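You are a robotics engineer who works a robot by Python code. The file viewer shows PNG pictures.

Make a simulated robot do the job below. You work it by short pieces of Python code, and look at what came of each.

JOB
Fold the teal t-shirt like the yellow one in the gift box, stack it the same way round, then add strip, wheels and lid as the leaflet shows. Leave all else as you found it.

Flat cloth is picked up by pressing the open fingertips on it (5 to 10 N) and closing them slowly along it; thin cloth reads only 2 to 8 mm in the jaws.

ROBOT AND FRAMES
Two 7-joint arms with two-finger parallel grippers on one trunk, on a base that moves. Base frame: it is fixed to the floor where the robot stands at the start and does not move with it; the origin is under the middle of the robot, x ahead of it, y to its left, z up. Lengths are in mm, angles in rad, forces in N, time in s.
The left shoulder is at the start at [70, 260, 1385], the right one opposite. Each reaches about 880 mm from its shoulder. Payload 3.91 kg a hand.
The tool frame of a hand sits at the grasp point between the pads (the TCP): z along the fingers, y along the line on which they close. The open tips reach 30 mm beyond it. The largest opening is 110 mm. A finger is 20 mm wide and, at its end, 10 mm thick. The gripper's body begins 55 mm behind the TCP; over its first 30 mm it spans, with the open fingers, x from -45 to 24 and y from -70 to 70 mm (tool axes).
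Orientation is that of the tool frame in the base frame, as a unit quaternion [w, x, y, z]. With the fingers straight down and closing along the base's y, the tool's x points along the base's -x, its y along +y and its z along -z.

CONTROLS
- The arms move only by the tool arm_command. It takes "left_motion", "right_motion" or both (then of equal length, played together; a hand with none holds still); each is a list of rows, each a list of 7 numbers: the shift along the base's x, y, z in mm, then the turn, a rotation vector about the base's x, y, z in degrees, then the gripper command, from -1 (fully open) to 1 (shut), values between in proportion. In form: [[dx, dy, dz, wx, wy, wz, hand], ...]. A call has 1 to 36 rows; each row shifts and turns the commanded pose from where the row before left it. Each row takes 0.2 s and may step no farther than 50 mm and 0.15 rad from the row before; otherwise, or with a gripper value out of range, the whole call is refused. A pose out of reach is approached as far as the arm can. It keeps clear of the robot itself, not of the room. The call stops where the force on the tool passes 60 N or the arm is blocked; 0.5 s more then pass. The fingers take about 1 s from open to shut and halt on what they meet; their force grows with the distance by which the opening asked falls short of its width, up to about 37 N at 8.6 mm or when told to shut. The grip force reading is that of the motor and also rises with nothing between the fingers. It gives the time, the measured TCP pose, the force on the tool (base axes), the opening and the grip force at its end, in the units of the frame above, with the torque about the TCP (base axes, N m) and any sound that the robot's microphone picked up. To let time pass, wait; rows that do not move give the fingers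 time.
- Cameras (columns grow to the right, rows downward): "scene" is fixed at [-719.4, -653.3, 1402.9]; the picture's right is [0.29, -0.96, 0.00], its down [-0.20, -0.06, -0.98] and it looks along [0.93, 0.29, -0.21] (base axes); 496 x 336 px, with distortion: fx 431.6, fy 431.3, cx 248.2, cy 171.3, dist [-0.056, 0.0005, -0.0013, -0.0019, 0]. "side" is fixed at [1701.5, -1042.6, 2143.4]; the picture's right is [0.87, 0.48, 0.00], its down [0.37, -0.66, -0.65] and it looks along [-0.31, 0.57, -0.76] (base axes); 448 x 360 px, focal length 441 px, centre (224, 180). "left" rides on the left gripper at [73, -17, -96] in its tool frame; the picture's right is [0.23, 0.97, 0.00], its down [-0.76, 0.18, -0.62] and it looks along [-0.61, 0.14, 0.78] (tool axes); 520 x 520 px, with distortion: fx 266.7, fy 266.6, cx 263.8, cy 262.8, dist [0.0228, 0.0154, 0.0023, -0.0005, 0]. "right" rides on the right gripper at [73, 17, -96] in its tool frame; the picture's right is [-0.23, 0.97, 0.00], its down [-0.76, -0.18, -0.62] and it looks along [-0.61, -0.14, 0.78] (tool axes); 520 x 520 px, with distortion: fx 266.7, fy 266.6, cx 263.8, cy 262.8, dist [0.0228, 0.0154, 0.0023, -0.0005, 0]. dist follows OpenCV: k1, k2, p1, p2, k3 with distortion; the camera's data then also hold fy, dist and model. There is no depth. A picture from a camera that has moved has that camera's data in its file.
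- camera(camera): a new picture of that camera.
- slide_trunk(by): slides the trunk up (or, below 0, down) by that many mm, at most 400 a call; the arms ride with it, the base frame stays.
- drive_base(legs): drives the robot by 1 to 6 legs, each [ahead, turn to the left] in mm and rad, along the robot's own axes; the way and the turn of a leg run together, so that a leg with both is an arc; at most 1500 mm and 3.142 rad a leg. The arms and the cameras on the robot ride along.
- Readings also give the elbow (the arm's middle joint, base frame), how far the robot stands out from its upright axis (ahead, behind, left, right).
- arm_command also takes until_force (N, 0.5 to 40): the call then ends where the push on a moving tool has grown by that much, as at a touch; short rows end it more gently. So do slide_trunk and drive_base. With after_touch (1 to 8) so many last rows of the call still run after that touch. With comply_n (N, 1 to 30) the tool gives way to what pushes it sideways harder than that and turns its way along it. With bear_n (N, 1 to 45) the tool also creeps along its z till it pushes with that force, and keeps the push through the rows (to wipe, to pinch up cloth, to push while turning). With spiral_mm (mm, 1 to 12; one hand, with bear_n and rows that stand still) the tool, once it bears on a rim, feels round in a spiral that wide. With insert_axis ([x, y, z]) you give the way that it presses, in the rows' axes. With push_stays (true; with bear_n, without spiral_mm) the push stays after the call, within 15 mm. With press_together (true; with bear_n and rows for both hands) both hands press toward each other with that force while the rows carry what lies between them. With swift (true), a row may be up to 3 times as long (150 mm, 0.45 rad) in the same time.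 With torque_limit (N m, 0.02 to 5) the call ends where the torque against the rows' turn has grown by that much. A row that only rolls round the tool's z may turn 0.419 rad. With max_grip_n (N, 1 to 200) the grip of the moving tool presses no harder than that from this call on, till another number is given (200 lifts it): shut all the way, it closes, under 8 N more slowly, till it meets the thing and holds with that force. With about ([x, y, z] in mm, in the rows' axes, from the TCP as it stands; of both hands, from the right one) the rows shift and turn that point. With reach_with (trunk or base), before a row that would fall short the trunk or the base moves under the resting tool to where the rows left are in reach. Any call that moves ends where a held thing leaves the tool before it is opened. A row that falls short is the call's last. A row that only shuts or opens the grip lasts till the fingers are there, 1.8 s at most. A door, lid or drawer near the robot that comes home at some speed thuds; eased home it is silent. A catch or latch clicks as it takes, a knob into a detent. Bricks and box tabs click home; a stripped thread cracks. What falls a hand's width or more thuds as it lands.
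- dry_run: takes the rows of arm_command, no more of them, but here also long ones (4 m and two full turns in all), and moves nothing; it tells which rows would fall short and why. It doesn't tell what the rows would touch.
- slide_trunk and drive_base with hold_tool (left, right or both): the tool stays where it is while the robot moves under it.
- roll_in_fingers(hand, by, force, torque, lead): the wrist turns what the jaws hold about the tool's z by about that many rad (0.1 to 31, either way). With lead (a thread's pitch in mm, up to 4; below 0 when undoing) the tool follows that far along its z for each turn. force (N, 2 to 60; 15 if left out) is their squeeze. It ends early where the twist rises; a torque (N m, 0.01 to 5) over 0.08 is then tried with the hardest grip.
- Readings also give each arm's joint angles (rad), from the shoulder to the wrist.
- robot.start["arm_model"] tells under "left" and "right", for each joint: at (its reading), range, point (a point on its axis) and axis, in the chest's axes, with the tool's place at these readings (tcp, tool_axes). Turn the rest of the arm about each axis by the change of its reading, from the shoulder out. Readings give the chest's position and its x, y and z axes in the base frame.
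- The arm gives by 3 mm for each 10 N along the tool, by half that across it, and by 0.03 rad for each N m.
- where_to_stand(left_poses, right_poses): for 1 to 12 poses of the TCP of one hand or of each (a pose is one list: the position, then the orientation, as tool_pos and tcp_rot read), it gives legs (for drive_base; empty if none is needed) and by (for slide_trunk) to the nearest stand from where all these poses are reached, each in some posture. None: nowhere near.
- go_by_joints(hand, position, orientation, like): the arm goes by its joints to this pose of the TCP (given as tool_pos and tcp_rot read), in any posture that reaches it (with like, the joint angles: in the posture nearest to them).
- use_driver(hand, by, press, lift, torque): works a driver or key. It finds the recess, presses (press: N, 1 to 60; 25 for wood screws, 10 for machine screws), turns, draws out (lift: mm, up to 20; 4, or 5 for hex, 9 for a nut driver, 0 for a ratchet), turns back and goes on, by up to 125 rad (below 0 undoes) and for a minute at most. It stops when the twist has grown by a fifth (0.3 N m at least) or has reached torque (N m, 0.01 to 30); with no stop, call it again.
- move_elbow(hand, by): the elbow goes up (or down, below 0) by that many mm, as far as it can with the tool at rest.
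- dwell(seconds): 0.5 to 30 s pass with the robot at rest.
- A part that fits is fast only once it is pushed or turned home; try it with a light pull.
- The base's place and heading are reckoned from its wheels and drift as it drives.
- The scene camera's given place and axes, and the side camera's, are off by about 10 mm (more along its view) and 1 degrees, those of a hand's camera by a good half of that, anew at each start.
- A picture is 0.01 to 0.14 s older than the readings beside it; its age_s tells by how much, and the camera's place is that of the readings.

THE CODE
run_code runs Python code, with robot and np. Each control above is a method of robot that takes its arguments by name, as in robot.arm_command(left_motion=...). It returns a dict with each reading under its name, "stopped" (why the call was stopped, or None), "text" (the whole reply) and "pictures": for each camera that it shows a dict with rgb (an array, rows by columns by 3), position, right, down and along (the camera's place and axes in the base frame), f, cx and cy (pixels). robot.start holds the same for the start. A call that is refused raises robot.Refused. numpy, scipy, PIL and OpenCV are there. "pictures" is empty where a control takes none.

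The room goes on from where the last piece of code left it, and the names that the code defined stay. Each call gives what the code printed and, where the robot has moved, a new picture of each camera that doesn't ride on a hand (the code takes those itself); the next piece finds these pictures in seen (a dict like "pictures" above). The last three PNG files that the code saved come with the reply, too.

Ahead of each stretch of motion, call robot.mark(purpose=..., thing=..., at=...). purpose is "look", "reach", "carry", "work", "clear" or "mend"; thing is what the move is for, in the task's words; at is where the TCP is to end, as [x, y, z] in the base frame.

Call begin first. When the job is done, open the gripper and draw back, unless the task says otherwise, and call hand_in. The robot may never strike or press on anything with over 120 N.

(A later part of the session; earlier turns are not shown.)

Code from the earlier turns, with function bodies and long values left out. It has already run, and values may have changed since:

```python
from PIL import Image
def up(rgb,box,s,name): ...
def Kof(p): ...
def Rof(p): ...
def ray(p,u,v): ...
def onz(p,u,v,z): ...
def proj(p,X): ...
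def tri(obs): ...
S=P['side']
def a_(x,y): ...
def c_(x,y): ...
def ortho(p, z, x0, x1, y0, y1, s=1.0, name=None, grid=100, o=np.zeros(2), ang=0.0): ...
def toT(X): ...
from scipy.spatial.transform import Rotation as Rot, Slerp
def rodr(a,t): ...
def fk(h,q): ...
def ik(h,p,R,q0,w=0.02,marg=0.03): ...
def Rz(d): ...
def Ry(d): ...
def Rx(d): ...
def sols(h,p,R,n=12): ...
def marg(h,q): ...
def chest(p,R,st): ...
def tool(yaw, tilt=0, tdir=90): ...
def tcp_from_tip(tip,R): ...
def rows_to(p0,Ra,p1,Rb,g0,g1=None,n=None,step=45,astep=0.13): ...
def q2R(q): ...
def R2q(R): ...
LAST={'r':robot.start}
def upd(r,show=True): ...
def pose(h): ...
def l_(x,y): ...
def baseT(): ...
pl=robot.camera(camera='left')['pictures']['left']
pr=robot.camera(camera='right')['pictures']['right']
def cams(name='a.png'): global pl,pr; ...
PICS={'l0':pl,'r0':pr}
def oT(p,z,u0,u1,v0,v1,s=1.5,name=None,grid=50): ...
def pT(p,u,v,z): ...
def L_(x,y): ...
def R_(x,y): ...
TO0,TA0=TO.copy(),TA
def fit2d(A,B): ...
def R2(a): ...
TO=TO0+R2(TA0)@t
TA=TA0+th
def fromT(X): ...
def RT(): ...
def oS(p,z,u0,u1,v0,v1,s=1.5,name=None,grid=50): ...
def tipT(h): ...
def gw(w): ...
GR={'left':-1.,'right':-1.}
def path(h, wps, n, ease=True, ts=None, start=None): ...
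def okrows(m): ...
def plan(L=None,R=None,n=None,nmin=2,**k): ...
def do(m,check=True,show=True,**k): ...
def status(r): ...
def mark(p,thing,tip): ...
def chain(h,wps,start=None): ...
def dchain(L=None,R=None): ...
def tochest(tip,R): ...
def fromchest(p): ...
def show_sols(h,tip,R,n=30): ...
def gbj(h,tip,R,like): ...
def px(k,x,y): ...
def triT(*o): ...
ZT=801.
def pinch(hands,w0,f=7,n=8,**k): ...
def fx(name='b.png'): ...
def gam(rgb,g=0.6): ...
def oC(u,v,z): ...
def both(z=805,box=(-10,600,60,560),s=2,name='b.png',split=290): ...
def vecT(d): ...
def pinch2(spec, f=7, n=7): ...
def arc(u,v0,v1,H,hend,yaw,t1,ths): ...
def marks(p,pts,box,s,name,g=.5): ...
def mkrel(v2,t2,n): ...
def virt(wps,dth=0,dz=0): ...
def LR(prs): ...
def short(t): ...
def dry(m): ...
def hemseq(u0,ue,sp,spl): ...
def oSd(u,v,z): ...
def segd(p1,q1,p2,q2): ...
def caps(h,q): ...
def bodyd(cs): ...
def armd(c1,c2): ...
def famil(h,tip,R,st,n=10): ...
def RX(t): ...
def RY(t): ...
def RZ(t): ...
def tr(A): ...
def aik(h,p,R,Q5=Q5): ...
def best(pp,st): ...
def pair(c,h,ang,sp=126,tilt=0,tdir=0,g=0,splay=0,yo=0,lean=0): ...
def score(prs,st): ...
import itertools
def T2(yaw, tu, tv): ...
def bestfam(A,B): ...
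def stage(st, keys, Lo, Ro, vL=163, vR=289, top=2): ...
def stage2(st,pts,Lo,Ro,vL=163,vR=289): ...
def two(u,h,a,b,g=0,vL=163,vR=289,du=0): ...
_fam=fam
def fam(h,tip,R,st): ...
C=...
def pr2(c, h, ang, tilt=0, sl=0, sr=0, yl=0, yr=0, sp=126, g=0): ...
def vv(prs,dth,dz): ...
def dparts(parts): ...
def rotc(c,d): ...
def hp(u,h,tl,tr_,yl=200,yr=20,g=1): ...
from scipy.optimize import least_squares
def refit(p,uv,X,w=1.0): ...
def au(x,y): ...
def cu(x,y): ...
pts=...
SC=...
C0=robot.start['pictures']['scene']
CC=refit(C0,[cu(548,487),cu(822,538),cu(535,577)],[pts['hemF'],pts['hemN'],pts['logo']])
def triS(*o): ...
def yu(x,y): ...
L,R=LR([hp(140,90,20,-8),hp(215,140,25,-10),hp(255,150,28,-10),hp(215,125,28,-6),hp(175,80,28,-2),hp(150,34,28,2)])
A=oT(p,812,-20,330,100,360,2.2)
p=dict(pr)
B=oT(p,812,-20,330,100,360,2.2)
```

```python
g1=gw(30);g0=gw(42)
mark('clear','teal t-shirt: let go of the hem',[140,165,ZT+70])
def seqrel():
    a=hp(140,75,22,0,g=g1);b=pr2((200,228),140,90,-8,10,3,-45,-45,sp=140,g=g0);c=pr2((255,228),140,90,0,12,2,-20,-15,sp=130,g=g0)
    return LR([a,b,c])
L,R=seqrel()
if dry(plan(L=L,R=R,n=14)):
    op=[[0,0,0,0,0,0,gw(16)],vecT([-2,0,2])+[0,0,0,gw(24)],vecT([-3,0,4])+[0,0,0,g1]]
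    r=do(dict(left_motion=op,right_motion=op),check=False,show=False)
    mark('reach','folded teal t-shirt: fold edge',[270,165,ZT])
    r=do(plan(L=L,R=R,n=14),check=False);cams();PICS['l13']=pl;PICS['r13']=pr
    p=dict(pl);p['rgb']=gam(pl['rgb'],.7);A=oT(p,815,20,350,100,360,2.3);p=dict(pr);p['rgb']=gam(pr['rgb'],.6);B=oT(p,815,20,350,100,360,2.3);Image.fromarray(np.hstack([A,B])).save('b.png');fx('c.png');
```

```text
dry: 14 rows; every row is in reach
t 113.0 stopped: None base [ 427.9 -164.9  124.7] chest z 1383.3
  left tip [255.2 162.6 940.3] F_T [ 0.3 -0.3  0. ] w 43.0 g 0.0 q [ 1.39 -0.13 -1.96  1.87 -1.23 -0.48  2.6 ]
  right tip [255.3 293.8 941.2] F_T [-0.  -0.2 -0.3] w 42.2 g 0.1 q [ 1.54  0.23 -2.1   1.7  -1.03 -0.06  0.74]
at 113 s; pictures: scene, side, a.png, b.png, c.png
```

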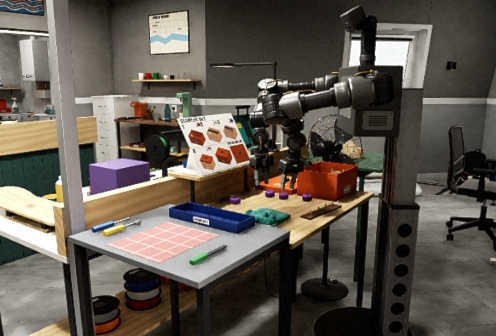

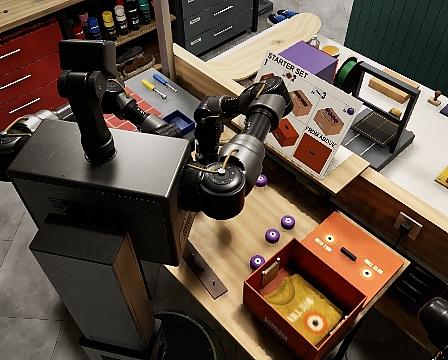

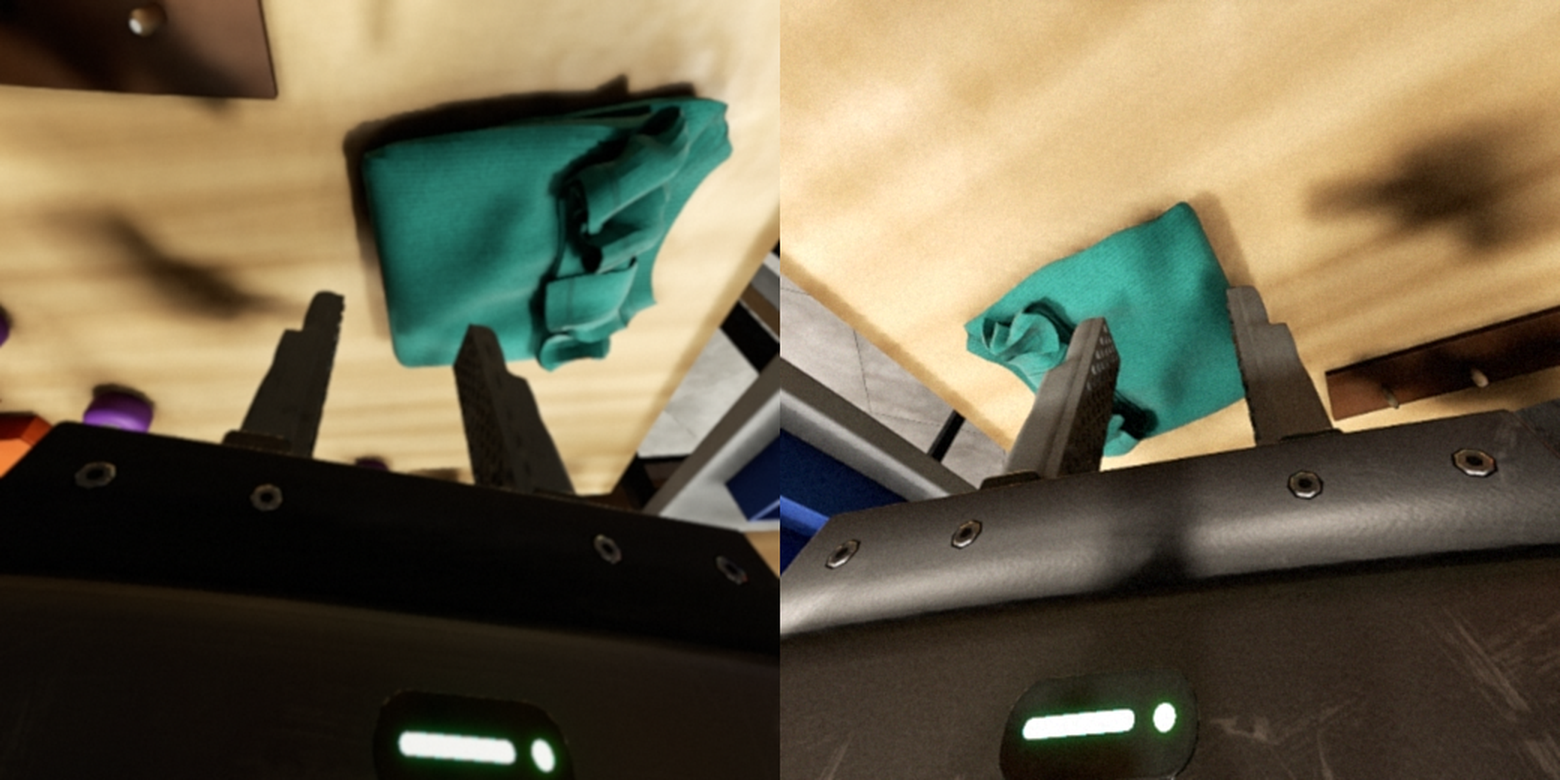

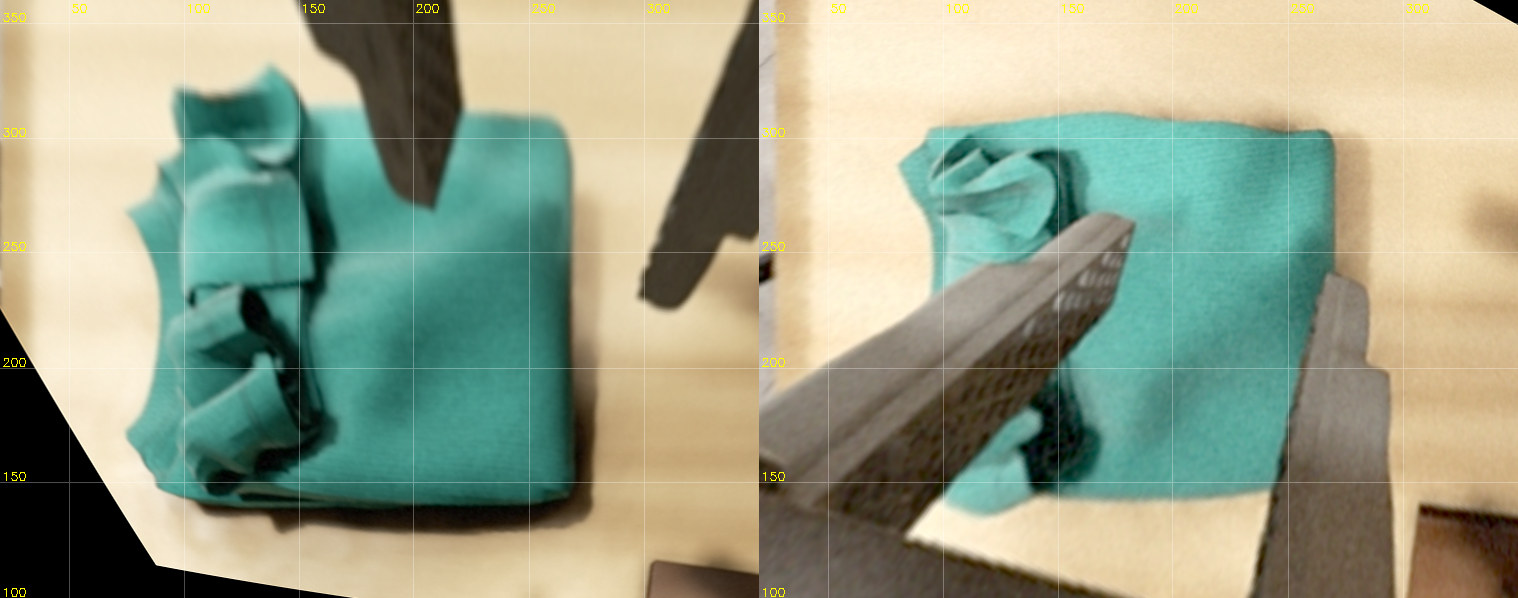

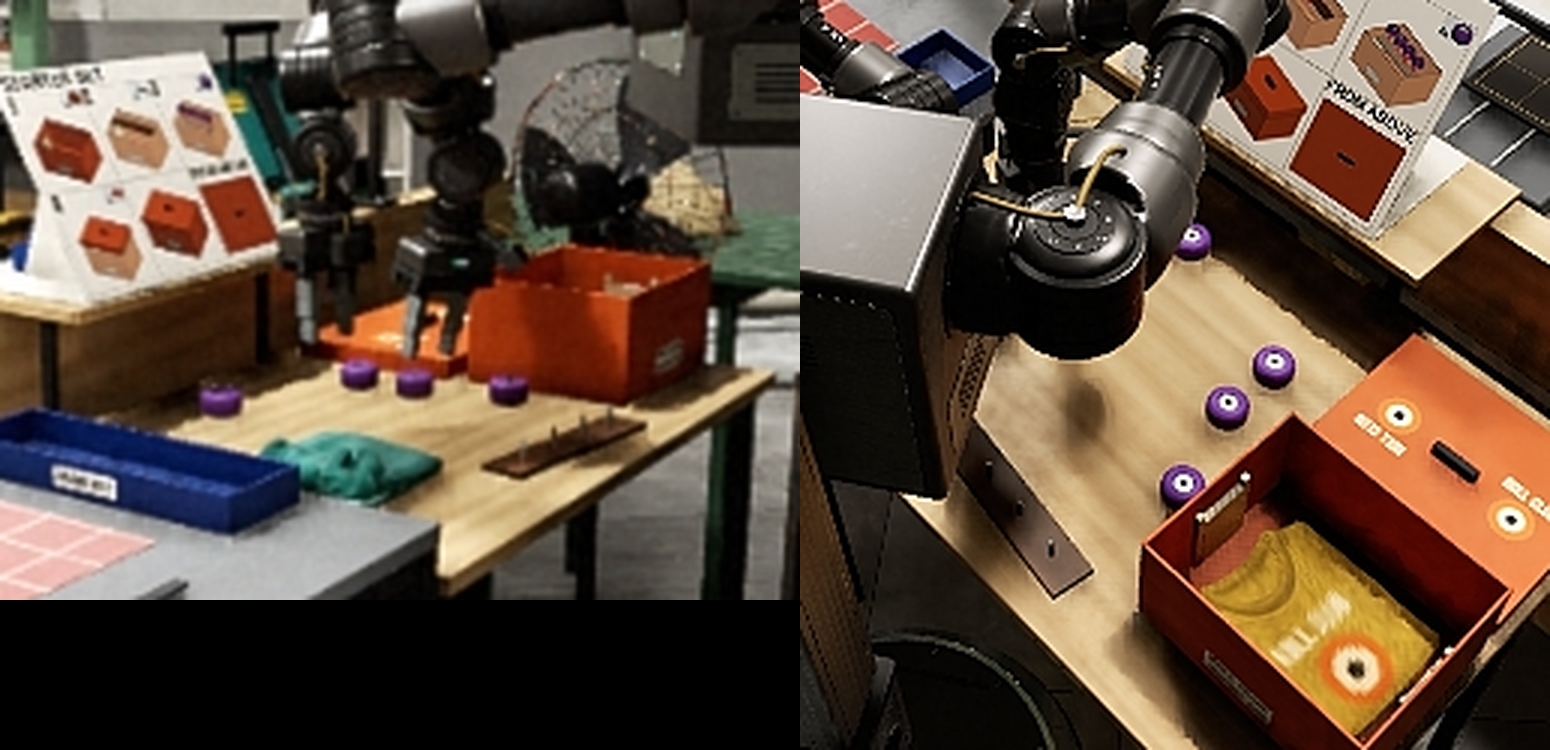

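```python
print('fold near',triT(('l13',366,157),('l12',277,366)))
print('fold far',[pT(*px('l13',398,362),z).tolist() for z in(810,820)],[pT(*px('r13',1188,204),z).tolist() for z in(810,820)])
print('tips',pT(*px('l13',732,150),803),pT(*px('l13',656,303),803),pT(*px('r13',966,350),803))
g0=gw(39)
L,R=LR([pr2((250,225),50,90,3,12,2,-13,-10,sp=123,g=g0),pr2((249,224.5),14,90,4,11,2,-12,-10,sp=123,g=g0)])
r=do(plan(L=L,R=R,n=7));cams();
```

```text
fold near (array([266.1, 146.3, 813.9]), [0.3, 0.3])
fold far [[266.8, 307.1, 810.0], [265.9, 297.0, 820.0]] [[268.4, 299.3, 810.0], [269.3, 301.8, 820.0]]
tips [ 66.  174.9 803. ] [ 65.9 278.4 803. ] [ 69.4 284.9 803. ]
dry: 7 rows; every row is in reach
t 115.1 stopped: None base [ 427.9 -164.9  124.7] chest z 1384.4
  left tip [249.2 163.5 815.6] F_T [0.5 0.1 0.2] w 39.1 g 0.1 q [ 1.13 -0.15 -2.1   1.52 -1.05 -0.62  2.41]
  right tip [249.5 285.3 815.2] F_T [ 0.  -0.4  0.7] w 39.3 g 0.0 q [ 1.27  0.19 -2.14  1.42 -0.83 -0.18  0.44]
at 115 s; pictures: scene, side, a.png
```

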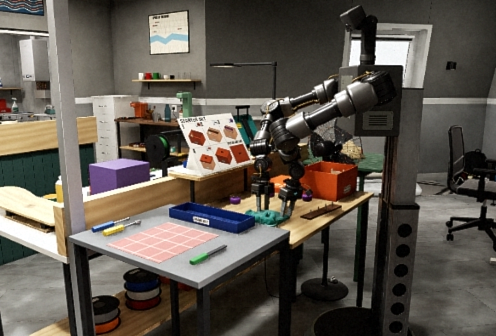

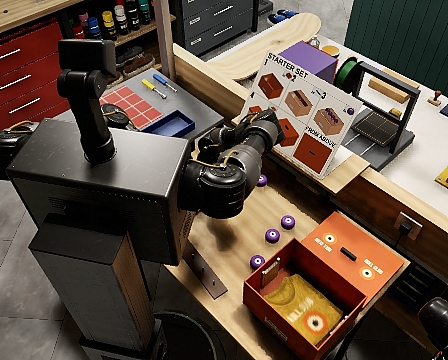

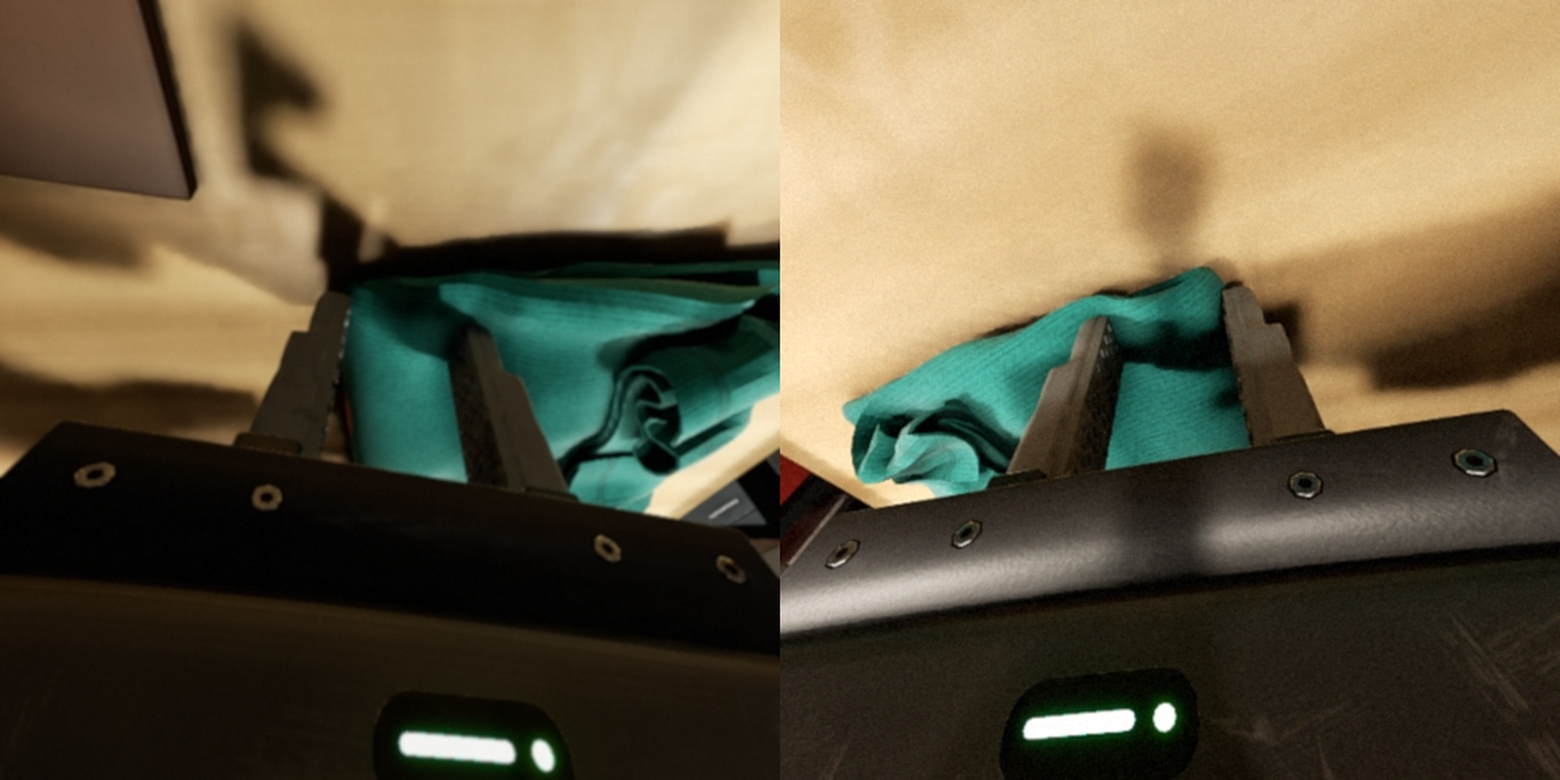

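```python
mark('work','folded teal t-shirt: pinch the fold edge',[249,163,ZT+6])
rows=[[0,0,0,0,0,0,gw(39)]]*4+[[0,0,0,0,0,0,gw(w)] for w in (34,29,24,19)]+[[0,0,0,0,0,0,1]]*2
r=do({h+'_motion':rows for h in GR},check=False,bear_n=7);cams();
```

```text
t 119.3 stopped: None base [ 427.9 -164.9  124.7] chest z 1384.5
  left tip [248.1 165.4 806.9] F_T [-0.4 -0.5  7.2] w 6.7 g 25.8 q [ 1.11 -0.15 -2.1   1.48 -1.03 -0.62  2.37]
  right tip [248.9 283.9 808.5] F_T [-0.3 -0.7  7.5] w 3.8 g 37.0 q [ 1.25  0.19 -2.14  1.4  -0.81 -0.19  0.42]
   ['left_mean force: [-0.27, -0.19, 4.74]', 'right_mean force: [-0.29, -0.31, 4.66]']
at 119 s; pictures: scene, side, a.png
```

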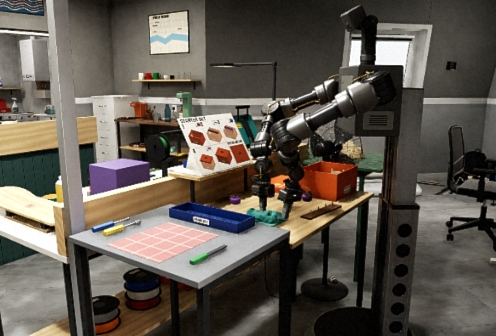

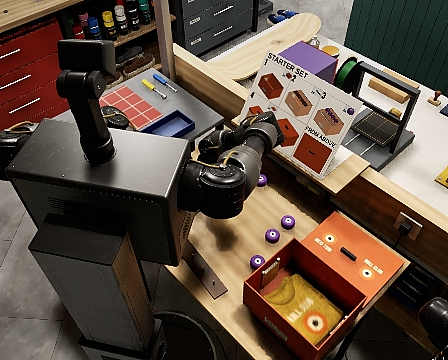

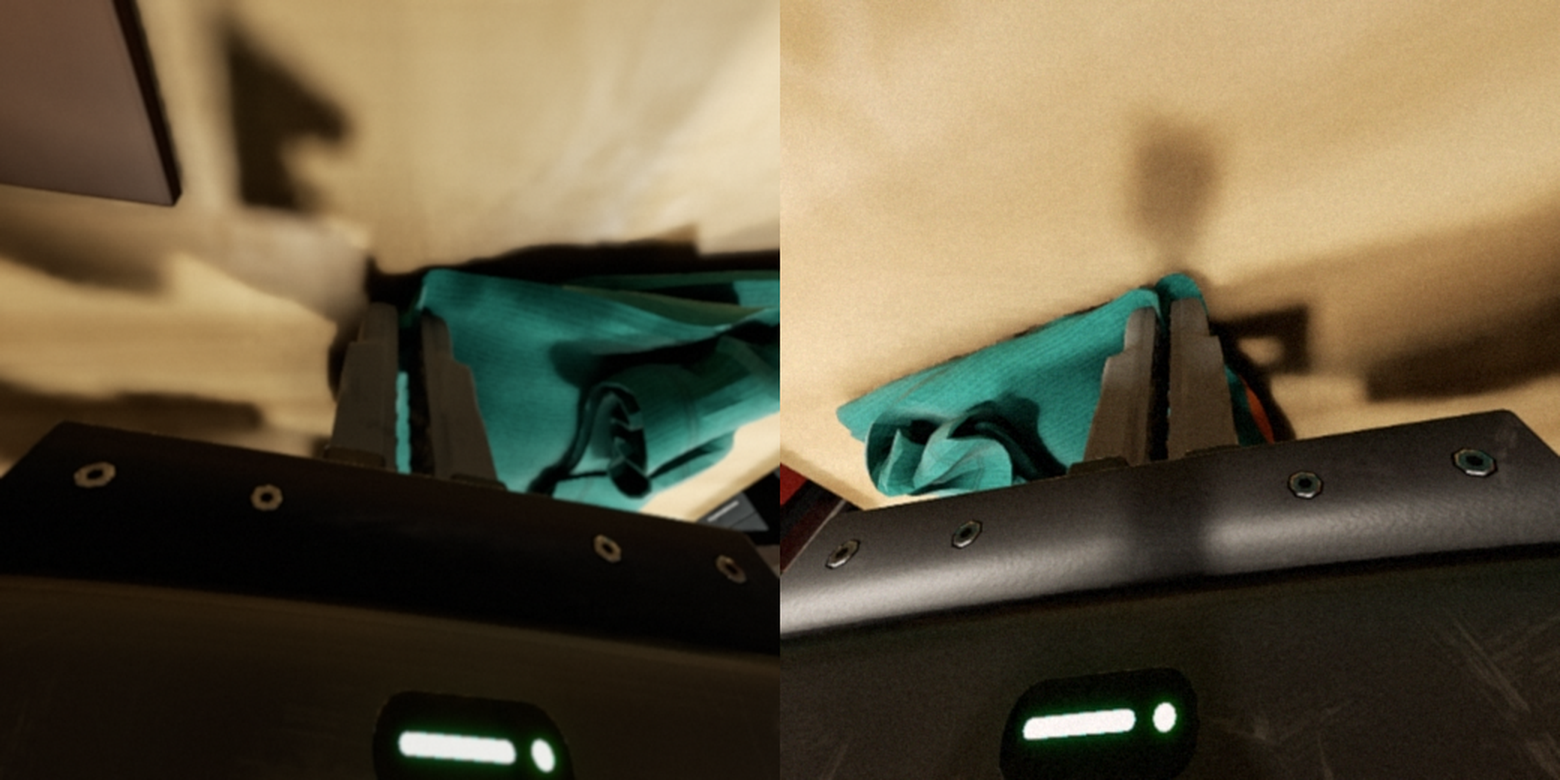

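```python
def pr3(c,h,ang,tilt=0,sl=0,sr=0,yl=0,yr=0,sp=119): return pr2(c,h,ang,tilt,sl,sr,yl,yr,sp,1)
up1=[pr3((244,225),45,90,4,12,2,-12,-10),pr3((222,235),130,89,6,14,1,-14,-10),pr3((200,255),215,80,10,15,2,-13,-8),pr3((200,280),275,55,18,14,4,-8,-5)]
L,R=LR(up1);m=plan(L=L,R=R,n=16)
for k in m: m[k]+=[[0,0,0,0,0,0,1]]*2
mark('carry','folded teal t-shirt',[875,140,ZT+65])
r=do(m);cams();s,c=fx()
up(gam(c['rgb'],.7),(225,130,315,235),9,'c.png')
```

```text
dry: 18 rows; every row is in reach
t 123.1 stopped: None base [ 427.9 -164.9  124.7] chest z 1383.6
  left tip [ 166.2  231.7 1073.2] F_T [ 0.7 -0.5 -0.7] w 6.3 g 24.1 q [ 1.76 -0.   -1.92  1.98 -1.2  -0.35  2.14]
  right tip [ 233.5  329.7 1073.5] F_T [-0.6 -0.2 -0.3] w 3.6 g 36.3 q [ 1.7   0.44 -1.87  2.   -1.12 -0.25  1.24]
   ['left_mean force: [0.46, -0.46, -0.55]', 'right_mean force: [-0.42, -0.09, -0.28]']
at 124 s; pictures: scene, side, a.png, b.png, c.png
```

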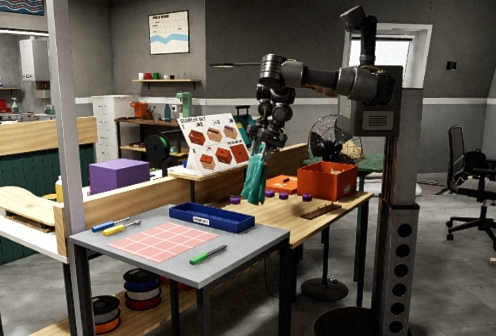

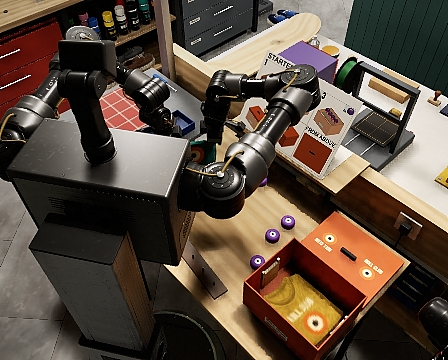

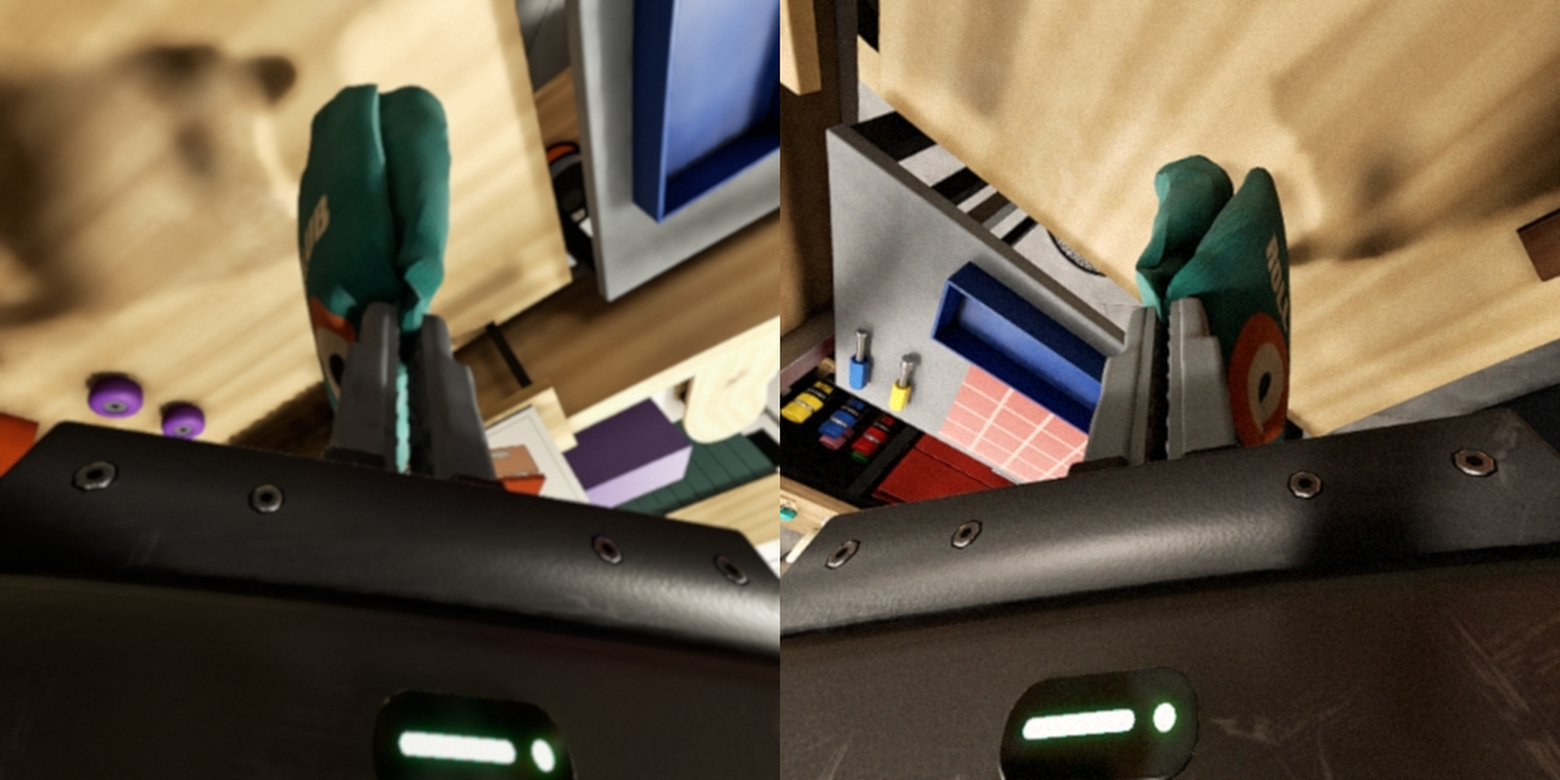

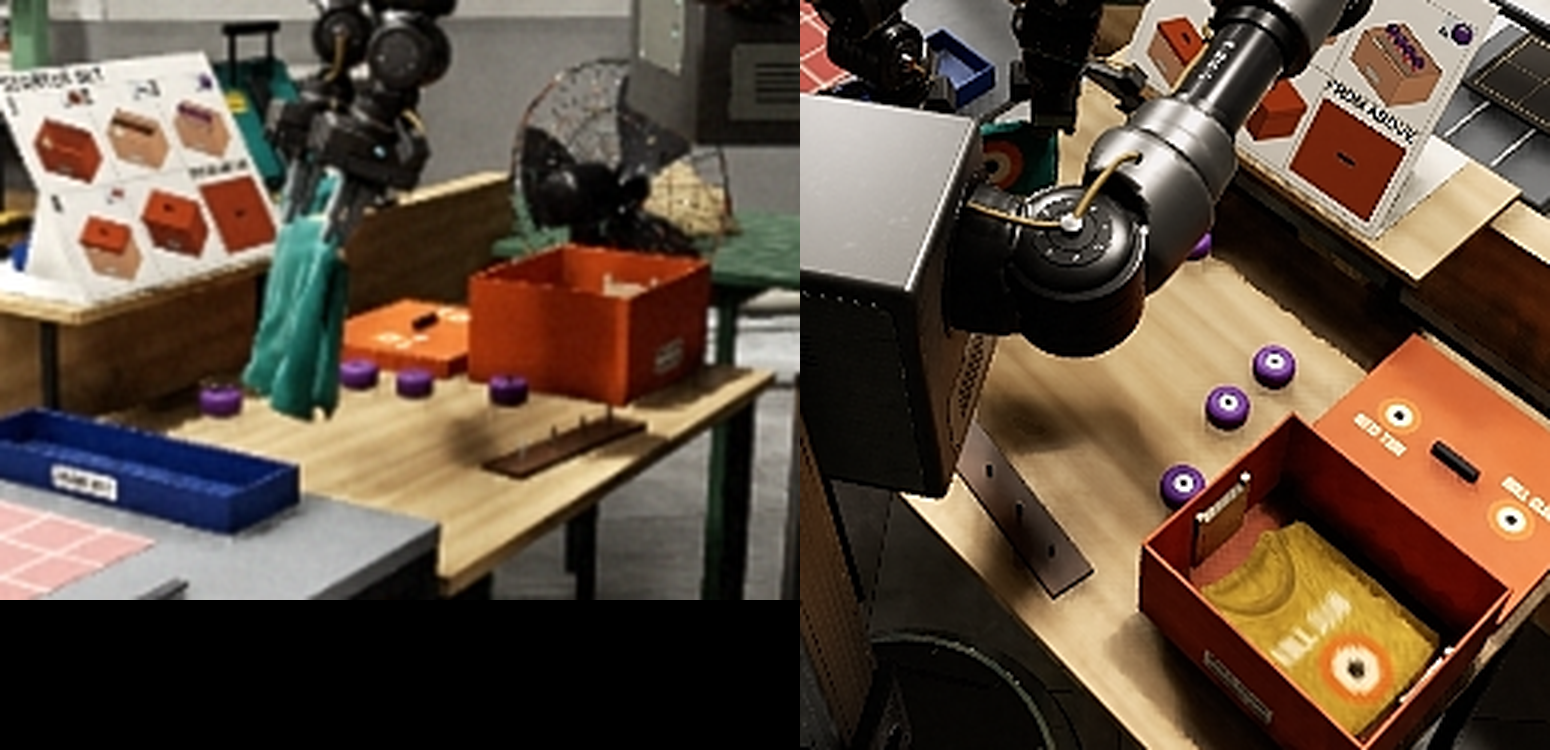

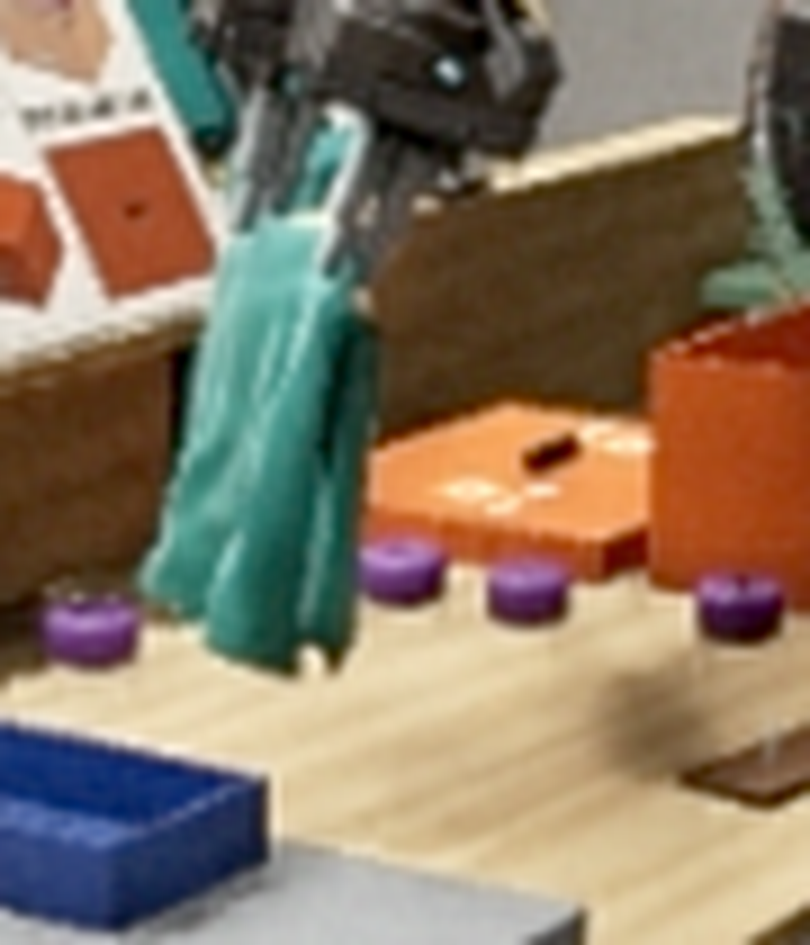

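```python
PICS['l14']=pl;PICS['r14']=pr
def cz(x,y): return (CC,225+(x+.5)/9-.5,130+(y+.5)/9-.5)
print('left tips check',proj(CC,fromT(tipT('left')[0])),cz(345,278)[1:])
print('hem near corner',triS(cz(292,674),px('l14',425,88)),' shoulder near',triS(cz(338,672),px('l14',376,85)))
print('hem far',triS(cz(140,590),px('r14',1156,175)))
BOX=dict(u0=647,u1=932,v0=88,v1=320,z=952)
def gpts(h,w=8):
    sg=-1 if h=='left' else 1;out=[]
    def bx(x,y,z,n=5): out.extend(itertools.product(np.linspace(*x,n),np.linspace(*y,2*n-1),np.linspace(*z,3)))
    bx((-45,24),(-70,70),(-85,-55));bx((-48,48),(-55,55),(-125,-85));bx((52,96),(sg*17-22,sg*17+22),(-120,-76),3);bx((-10,10),(-w/2-14,w/2+14),(-55,30),2)
    return np.array(out)
def boxclr(h,tip,R,w=8):
    X=(np.array(tip)-30*R[:,2])+gpts(h,w)@R.T;B=BOX;t=4
    walls=[((B['u0'],B['v0']),(B['u0']+t,B['v1'])),((B['u1']-t,B['v0']),(B['u1'],B['v1'])),((B['u0'],B['v0']),(B['u1'],B['v0']+t)),((B['u0'],B['v1']-t),(B['u1'],B['v1']))]
    d=1e9
    for a,b in walls:
        lo=np.r_[a,780];hi=np.r_[b,B['z']];d=min(d,np.linalg.norm(np.maximum(np.maximum(lo-X,X-hi),0),axis=1).min())
    return round(d)
for hh in (60,70,80):
  for tl in (0,10,20,30):
    print(hh,tl,[[boxclr(h,*p[:2],w=26) for h,p in zip(('left','right'),pr3((868,203),hh,-90,tl,3,sr,y,y))] for sr,y in((4,0),(8,0),(4,15),(8,15))])
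```

```text
left tips check [[264.274 161.606]] (262.8888888888889, 160.44444444444446)
hem near corner ([102.3, 239.1, 896.6], [2.9, 15.8])  shoulder near ([124.9, 224.9, 892.7], [2.3, 13.4])
hem far ([185.5, 375.1, 892.7], [0.2, 1.0])
60 0 [[6, 6], [6, 6], [0, 0], [0, 0]]
60 10 [[4, 5], [4, 5], [6, 3], [6, 0]]
60 20 [[0, 0], [0, 8], [0, 2], [0, 0]]
60 30 [[0, 0], [0, 8], [0, 2], [0, 0]]
70 0 [[7, 6], [7, 6], [2, 4], [2, 0]]
70 10 [[14, 13], [14, 12], [14, 4], [14, 0]]
70 20 [[3, 4], [3, 8], [6, 3], [6, 0]]
70 30 [[0, 0], [0, 8], [0, 2], [0, 0]]
80 0 [[14, 14], [14, 12], [12, 12], [12, 7]]
80 10 [[24, 22], [24, 16], [22, 4], [22, 0]]
80 20 [[13, 12], [13, 13], [11, 3], [11, 0]]
80 30 [[0, 0], [0, 8], [4, 2], [4, 0]]
at 124 s; pictures: none, as the robot has not moved
```

```python
fam=_fam
def fam2(h,tip,R,st):
    Q,C,rad,mg=_fam(h,tip,R,st)
    if len(Q)==0: return Q,C,rad,mg
    ok=Q[:,2]<-1.0
    return Q[ok],C[ok],rad,mg[ok]
def bestp(p,st): return round(float(bestfam(fam2('left',p[0][0],p[0][1],st),fam2('right',p[1][0],p[1][1],st))),2)
b0=baseT()
res=[]
for fwd in (-60,0,60,110):
  rr=[]
  for hd in (35,42,50,58,66):
    for zc in (1130,1190,1250,1310):
        st=(b0[0]+fwd*np.cos(np.radians(hd)),b0[1]+fwd*np.sin(np.radians(hd)),hd,zc)
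        a=max([(bestp(pr3((872,203),66,-90,0,sl,sr,y,y),st),sl,sr,y) for sl,sr in((0,6),(-3,8),(3,4)) for y in(0,8)])
        if a[0]<0: continue
        b=max([(bestp(pr3((780,203),140,-90,t,sl,sr,y,y),st),t,sl,sr,y) for t in(0,15) for sl,sr in((0,8),(4,4)) for y in(0,20)])
        c=max([(bestp(pr3((690,203),235,-90,t,sl,sr,y,y),st),t,sl,sr,y) for t in(0,20) for sl,sr in((0,10),(4,4)) for y in(0,25)])
        rr.append((min(a[0],b[0],c[0]),fwd,hd,zc,a,b,c))
  rr.sort(reverse=True)
  for x in rr[:4]: print(x)
```

```text
(0.02, -60, 35, 1130, (0.03, 3, 4, 8), (0.09, 0, 0, 8, 20), (0.02, 0, 0, 10, 25))
(-0.02, -60, 35, 1250, (0.03, 3, 4, 8), (0.11, 0, 0, 8, 20), (-0.02, 0, 0, 10, 25))
(-0.03, -60, 35, 1190, (0.05, 3, 4, 8), (0.11, 0, 0, 8, 20), (-0.03, 0, 0, 10, 25))
(0.08, 0, 35, 1130, (0.22, 0, 6, 8), (0.12, 0, 0, 8, 20), (0.08, 0, 0, 10, 25))
(0.01, 0, 42, 1190, (0.01, 3, 4, 8), (0.27, 0, 0, 8, 20), (0.1, 0, 0, 10, 25))
(0.01, 0, 42, 1130, (0.01, 3, 4, 8), (0.27, 0, 0, 8, 20), (0.19, 0, 0, 10, 25))
(-0.04, 0, 35, 1190, (0.23, -3, 8, 8), (0.12, 0, 0, 8, 20), (-0.04, 0, 0, 10, 25))
(0.18, 60, 42, 1130, (0.18, 3, 4, 8), (0.27, 0, 0, 8, 20), (0.23, 0, 0, 10, 25))
(0.1, 60, 35, 1130, (0.27, -3, 8, 8), (0.1, 0, 0, 8, 20), (0.12, 0, 0, 10, 25))
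(0.09, 60, 42, 1190, (0.18, 3, 4, 8), (0.25, 0, 0, 8, 20), (0.09, 0, 0, 10, 25))
(0.01, 60, 42, 1250, (0.17, 3, 4, 8), (0.24, 0, 0, 8, 20), (0.01, 0, 0, 10, 25))
(0.21, 110, 42, 1130, (0.23, 3, 4, 8), (0.21, 0, 0, 8, 20), (0.22, 0, 0, 10, 25))
(0.1, 110, 42, 1190, (0.24, 3, 4, 8), (0.19, 0, 0, 8, 20), (0.1, 0, 0, 10, 25))
(0.05, 110, 35, 1130, (0.27, -3, 8, 8), (0.05, 0, 0, 8, 20), (0.11, 0, 4, 4, 25))
(0.02, 110, 35, 1190, (0.27, -3, 8, 8), (0.04, 0, 0, 8, 20), (0.02, 0, 0, 10, 25))
at 124 s; pictures: none, as the robot has not moved
```

```python
def virtS(wps,st):
    # poses wanted from stand st, told as the same robot-relative poses from the present stand
    b=baseT();zc=LAST['r']['chest position'][2];A=Rz(b[2]-st[2])
    return [(np.r_[b[:2],zc]+A@(np.array(w[0],float)-[st[0],st[1],st[3]]),A@w[1],w[2]) for w in wps]
def dstands(parts):
    L=[];R=[]
    for prs,st in parts:
        a,b=LR(prs)
        if st is not None: a,b=virtS(a,st),virtS(b,st)
        L+=a;R+=b
    return dchain(L,R)
zc0=LAST['r']['chest position'][2]
for (u0,v0,hd) in [(470,-128,41),(434,-120,40),(428,-165,38),(500,-105,42)]:
  for tl,uu in((25,700),(35,715)):
    hi=(u0,v0,hd,zc0);lo=(u0,v0,hd,zc0-140);lo2=(u0,v0,hd,1160)
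    print(u0,v0,hd,tl,uu)
    dstands([([pr3((235,270),350,35,28,10,6,-3,0)],None),([pr3((uu,203),385,-90,tl,4,10,18,18)],hi),([pr3((uu-10,203),245,-90,tl-10,2,10,20,20)],lo),([pr3((uu-10,203),245,-90,tl-15,2,10,20,20),pr3((780,203),140,-90,0,0,8,15,15),pr3((872,203),66,-90,0,1,5,6,6)],lo2)])
```

```text
470 -128 41 25 700
dry: 6 rows; right hand would fall short: row 2, 3 (row 2: the arm would meet the robot's body; short by 35.0 mm and 0.052 rad; other posture)
470 -128 41 35 715
dry: 6 rows; right hand would fall short: row 2, 3, 4 (row 2: the arm would meet the robot's body; short by 67.0 mm and 0.122 rad; other posture)
434 -120 40 25 700
dry: 6 rows; every row is in reach
434 -120 40 35 715
dry: 6 rows; right hand would fall short: row 2, 3 (row 2: the arm would meet the robot's body; short by 40.0 mm and 0.087 rad; other posture)
428 -165 38 25 700
dry: 6 rows; right hand would fall short: row 2 (row 2: the arm would meet the robot's body; short by 12.0 mm and 0.017 rad; other posture)
428 -165 38 35 715
dry: 6 rows; right hand would fall short: row 2, 3 (row 2: the arm would meet the robot's body; short by 55.0 mm and 0.105 rad; other posture)
500 -105 42 25 700
dry: 6 rows; left hand would fall short: row 2 (row 2: joint 3, 4 at its end; short by 28.0 mm and 0.052 rad; other posture) | right hand would fall short: row 2, 3 (row 2: the arm would meet the robot's body; short by 63.0 mm and 0.105 rad; the last pose is in reach with the trunk moved by -250.0 mm)
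500 -105 42 35 715
dry: 6 rows; left hand would fall short: row 2, 3 (row 2: joint 3, 4 at its end; short by 49.0 mm and 0.122 rad; other posture) | right hand would fall short: row 2, 3, 4 (row 2: the arm would meet the robot's body; short by 87.0 mm and 0.157 rad; the last pose is in reach with the trunk moved by -250.0 mm)
at 124 s; pictures: scene, side
```

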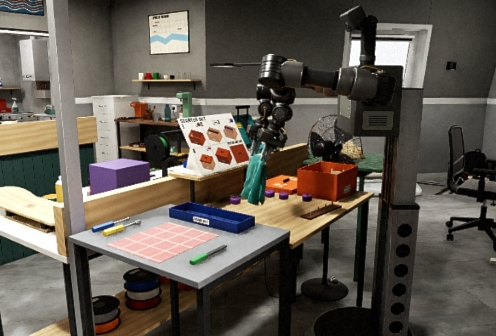

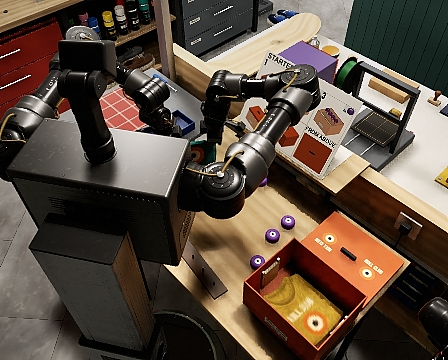

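```python
hi=(434,-120,40,zc0)
a,b=LR([pr3((708,203),385,-90,20,4,10,18,18)]);a,b=virtS(a,hi),virtS(b,hi)
mid=pr3((222,262),345,28,22,9,7,2,4)
m=plan(L=[mid[0]]+a,R=[mid[1]]+b,n=12)
print(a[0][0],b[0][0])
# spacing of the hands along the path
pL=tipT('left')[0];pR=tipT('right')[0];print(np.linalg.norm(pL-pR),np.linalg.norm(a[0][0]-b[0][0]))
r=do(m)
th=np.radians(40-baseT()[2])
r=upd(robot.drive_base(legs=[[49.,float(th)]]),False);status(r)
cams();fx();PICS['l15']=pl;PICS['r15']=pr
```

```text
[  72.374  143.311 1186.   ] [ 190.864  132.299 1186.   ]
118.82188551742914 118.99999999999999
dry: 12 rows; every row is in reach
t 127.2 stopped: None base [ 427.9 -164.9  124.7] chest z 1383.4
  left tip [  72.5  142.7 1185.9] F_T [ 0.9 -0.5 -0.8] w 6.1 g 23.5 q [ 1.96  0.55 -1.78  2.28 -1.11 -0.02  1.35]
  right tip [ 191.2  131.6 1185.4] F_T [-0.3  0.3 -0.2] w 3.6 g 37.4 q [ 2.23 -0.29 -1.82  2.14 -1.21  0.11  2.75]
t 131.3 stopped: None base [ 436.9 -118.9   41.6] chest z 1383.4
  left tip [ 697.2  272.6 1186. ] F_T [-0.2 -0.5 -0.5] w 5.9 g 22.9 q [ 1.96  0.55 -1.78  2.28 -1.11 -0.02  1.36]
  right tip [ 700.6  154.  1185.3] F_T [ 0.4  0.3 -0.2] w 3.4 g 36.9 q [ 2.23 -0.3  -1.82  2.14 -1.21  0.12  2.75]
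at 133 s; pictures: scene, side, a.png, b.png
```

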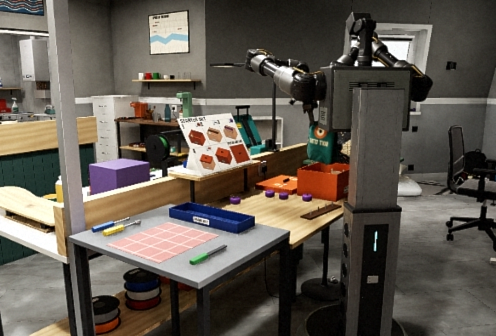

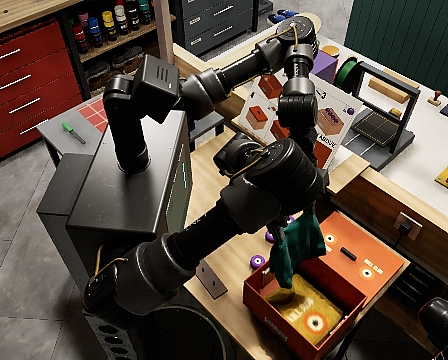

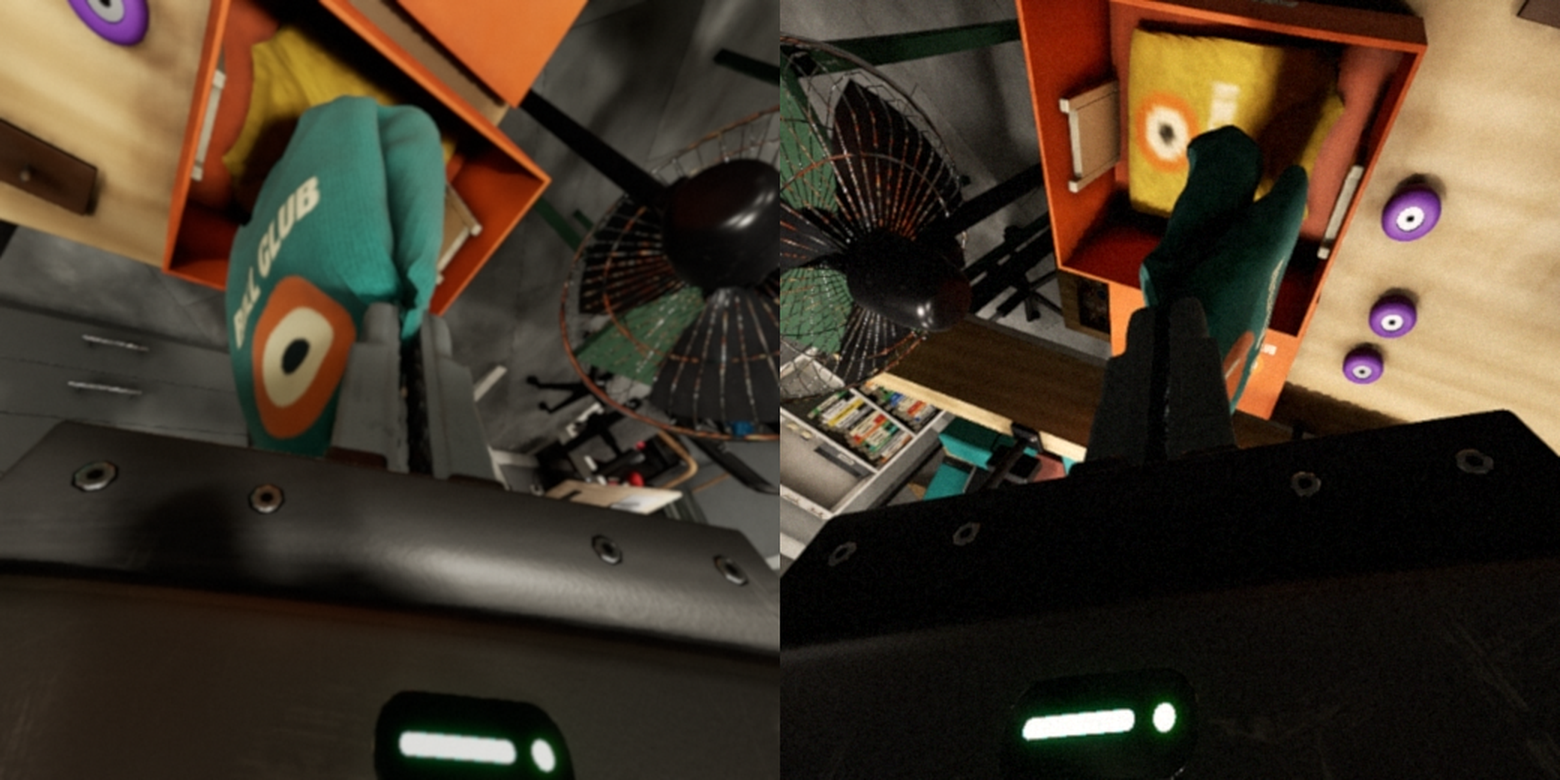

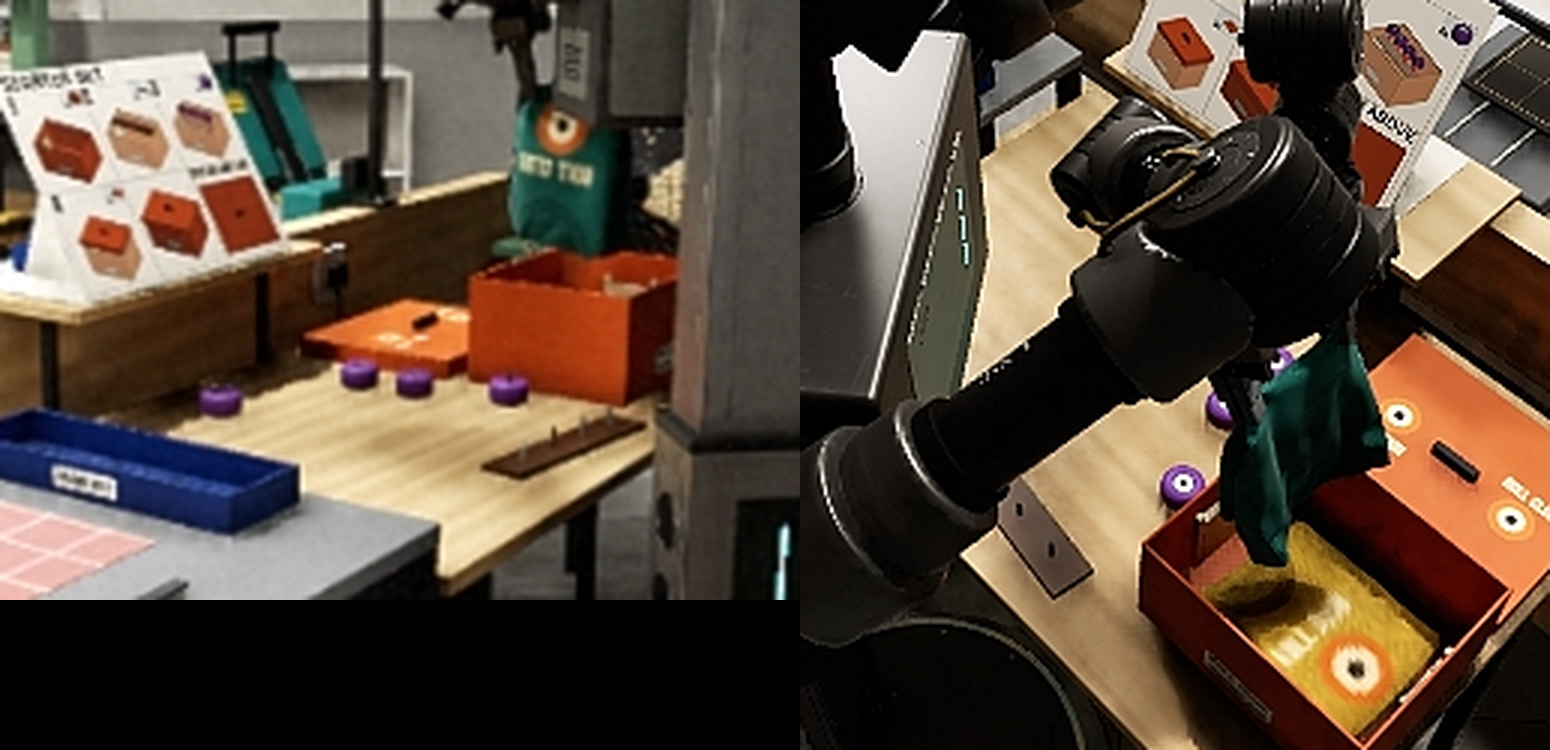

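```python
print('near-left',triT(('l15',163,271),('r15',1425,48)))
print('far-right',triT(('l15',550,181),('r15',1058,267)))
print('ledge R far post',triT(('l15',478,231),('r15',1073,187)))
for z in (945,952): print(z,'R:',[pT(*px('r15',*a),z)[:2].tolist() for a in[(1425,48),(1058,267),(1300,338)]],'L:',[pT(*px('l15',*a),z)[:2].tolist() for a in[(163,271),(550,181)]])
print('wheels R',[pT(*px('r15',*a),829)[:2].tolist() for a in[(1410,218),(1392,322),(1363,372)]])
print('fan hub',triT(('l15',738,222),('r15',900,275)))
A=oT(pr,816,600,980,60,360,2);p=dict(pl);p['rgb']=gam(pl['rgb'],.7);B=oT(p,816,600,980,60,360,2);Image.fromarray(np.hstack([A,B])).save('a.png')
A=oT(pr,950,600,1100,30,400,1.5);B=oT(p,950,600,1100,30,400,1.5);Image.fromarray(np.hstack([A,B])).save('b.png')
print('teal',triT(('l15',378,98),('r15',1150,268)))
```

```text
near-left (array([640.9,  94.2, 937.3]), [1.1, 1.6])
far-right (array([926.6, 328.3, 936.8]), [0.2, 0.1])
ledge R far post (array([919.1, 248.6, 903.1]), [0.9, 0.9])
945 R: [[642.7, 93.6], [920.5, 322.0], [639.7, 315.4]] L: [[639.2, 99.4], [919.6, 328.7]]
952 R: [[643.3, 92.9], [915.5, 316.7], [640.3, 310.2]] L: [[638.7, 104.4], [913.4, 329.0]]
wheels R [[578.8, 223.8], [538.0, 339.6], [534.2, 424.5]]
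fan hub (array([1169.9,  408.3,  957.2]), [0.9, 0.7])
teal (array([781.7, 296. , 923.5]), [28.9, 20.1])
at 133 s; pictures: a.png, b.png
```

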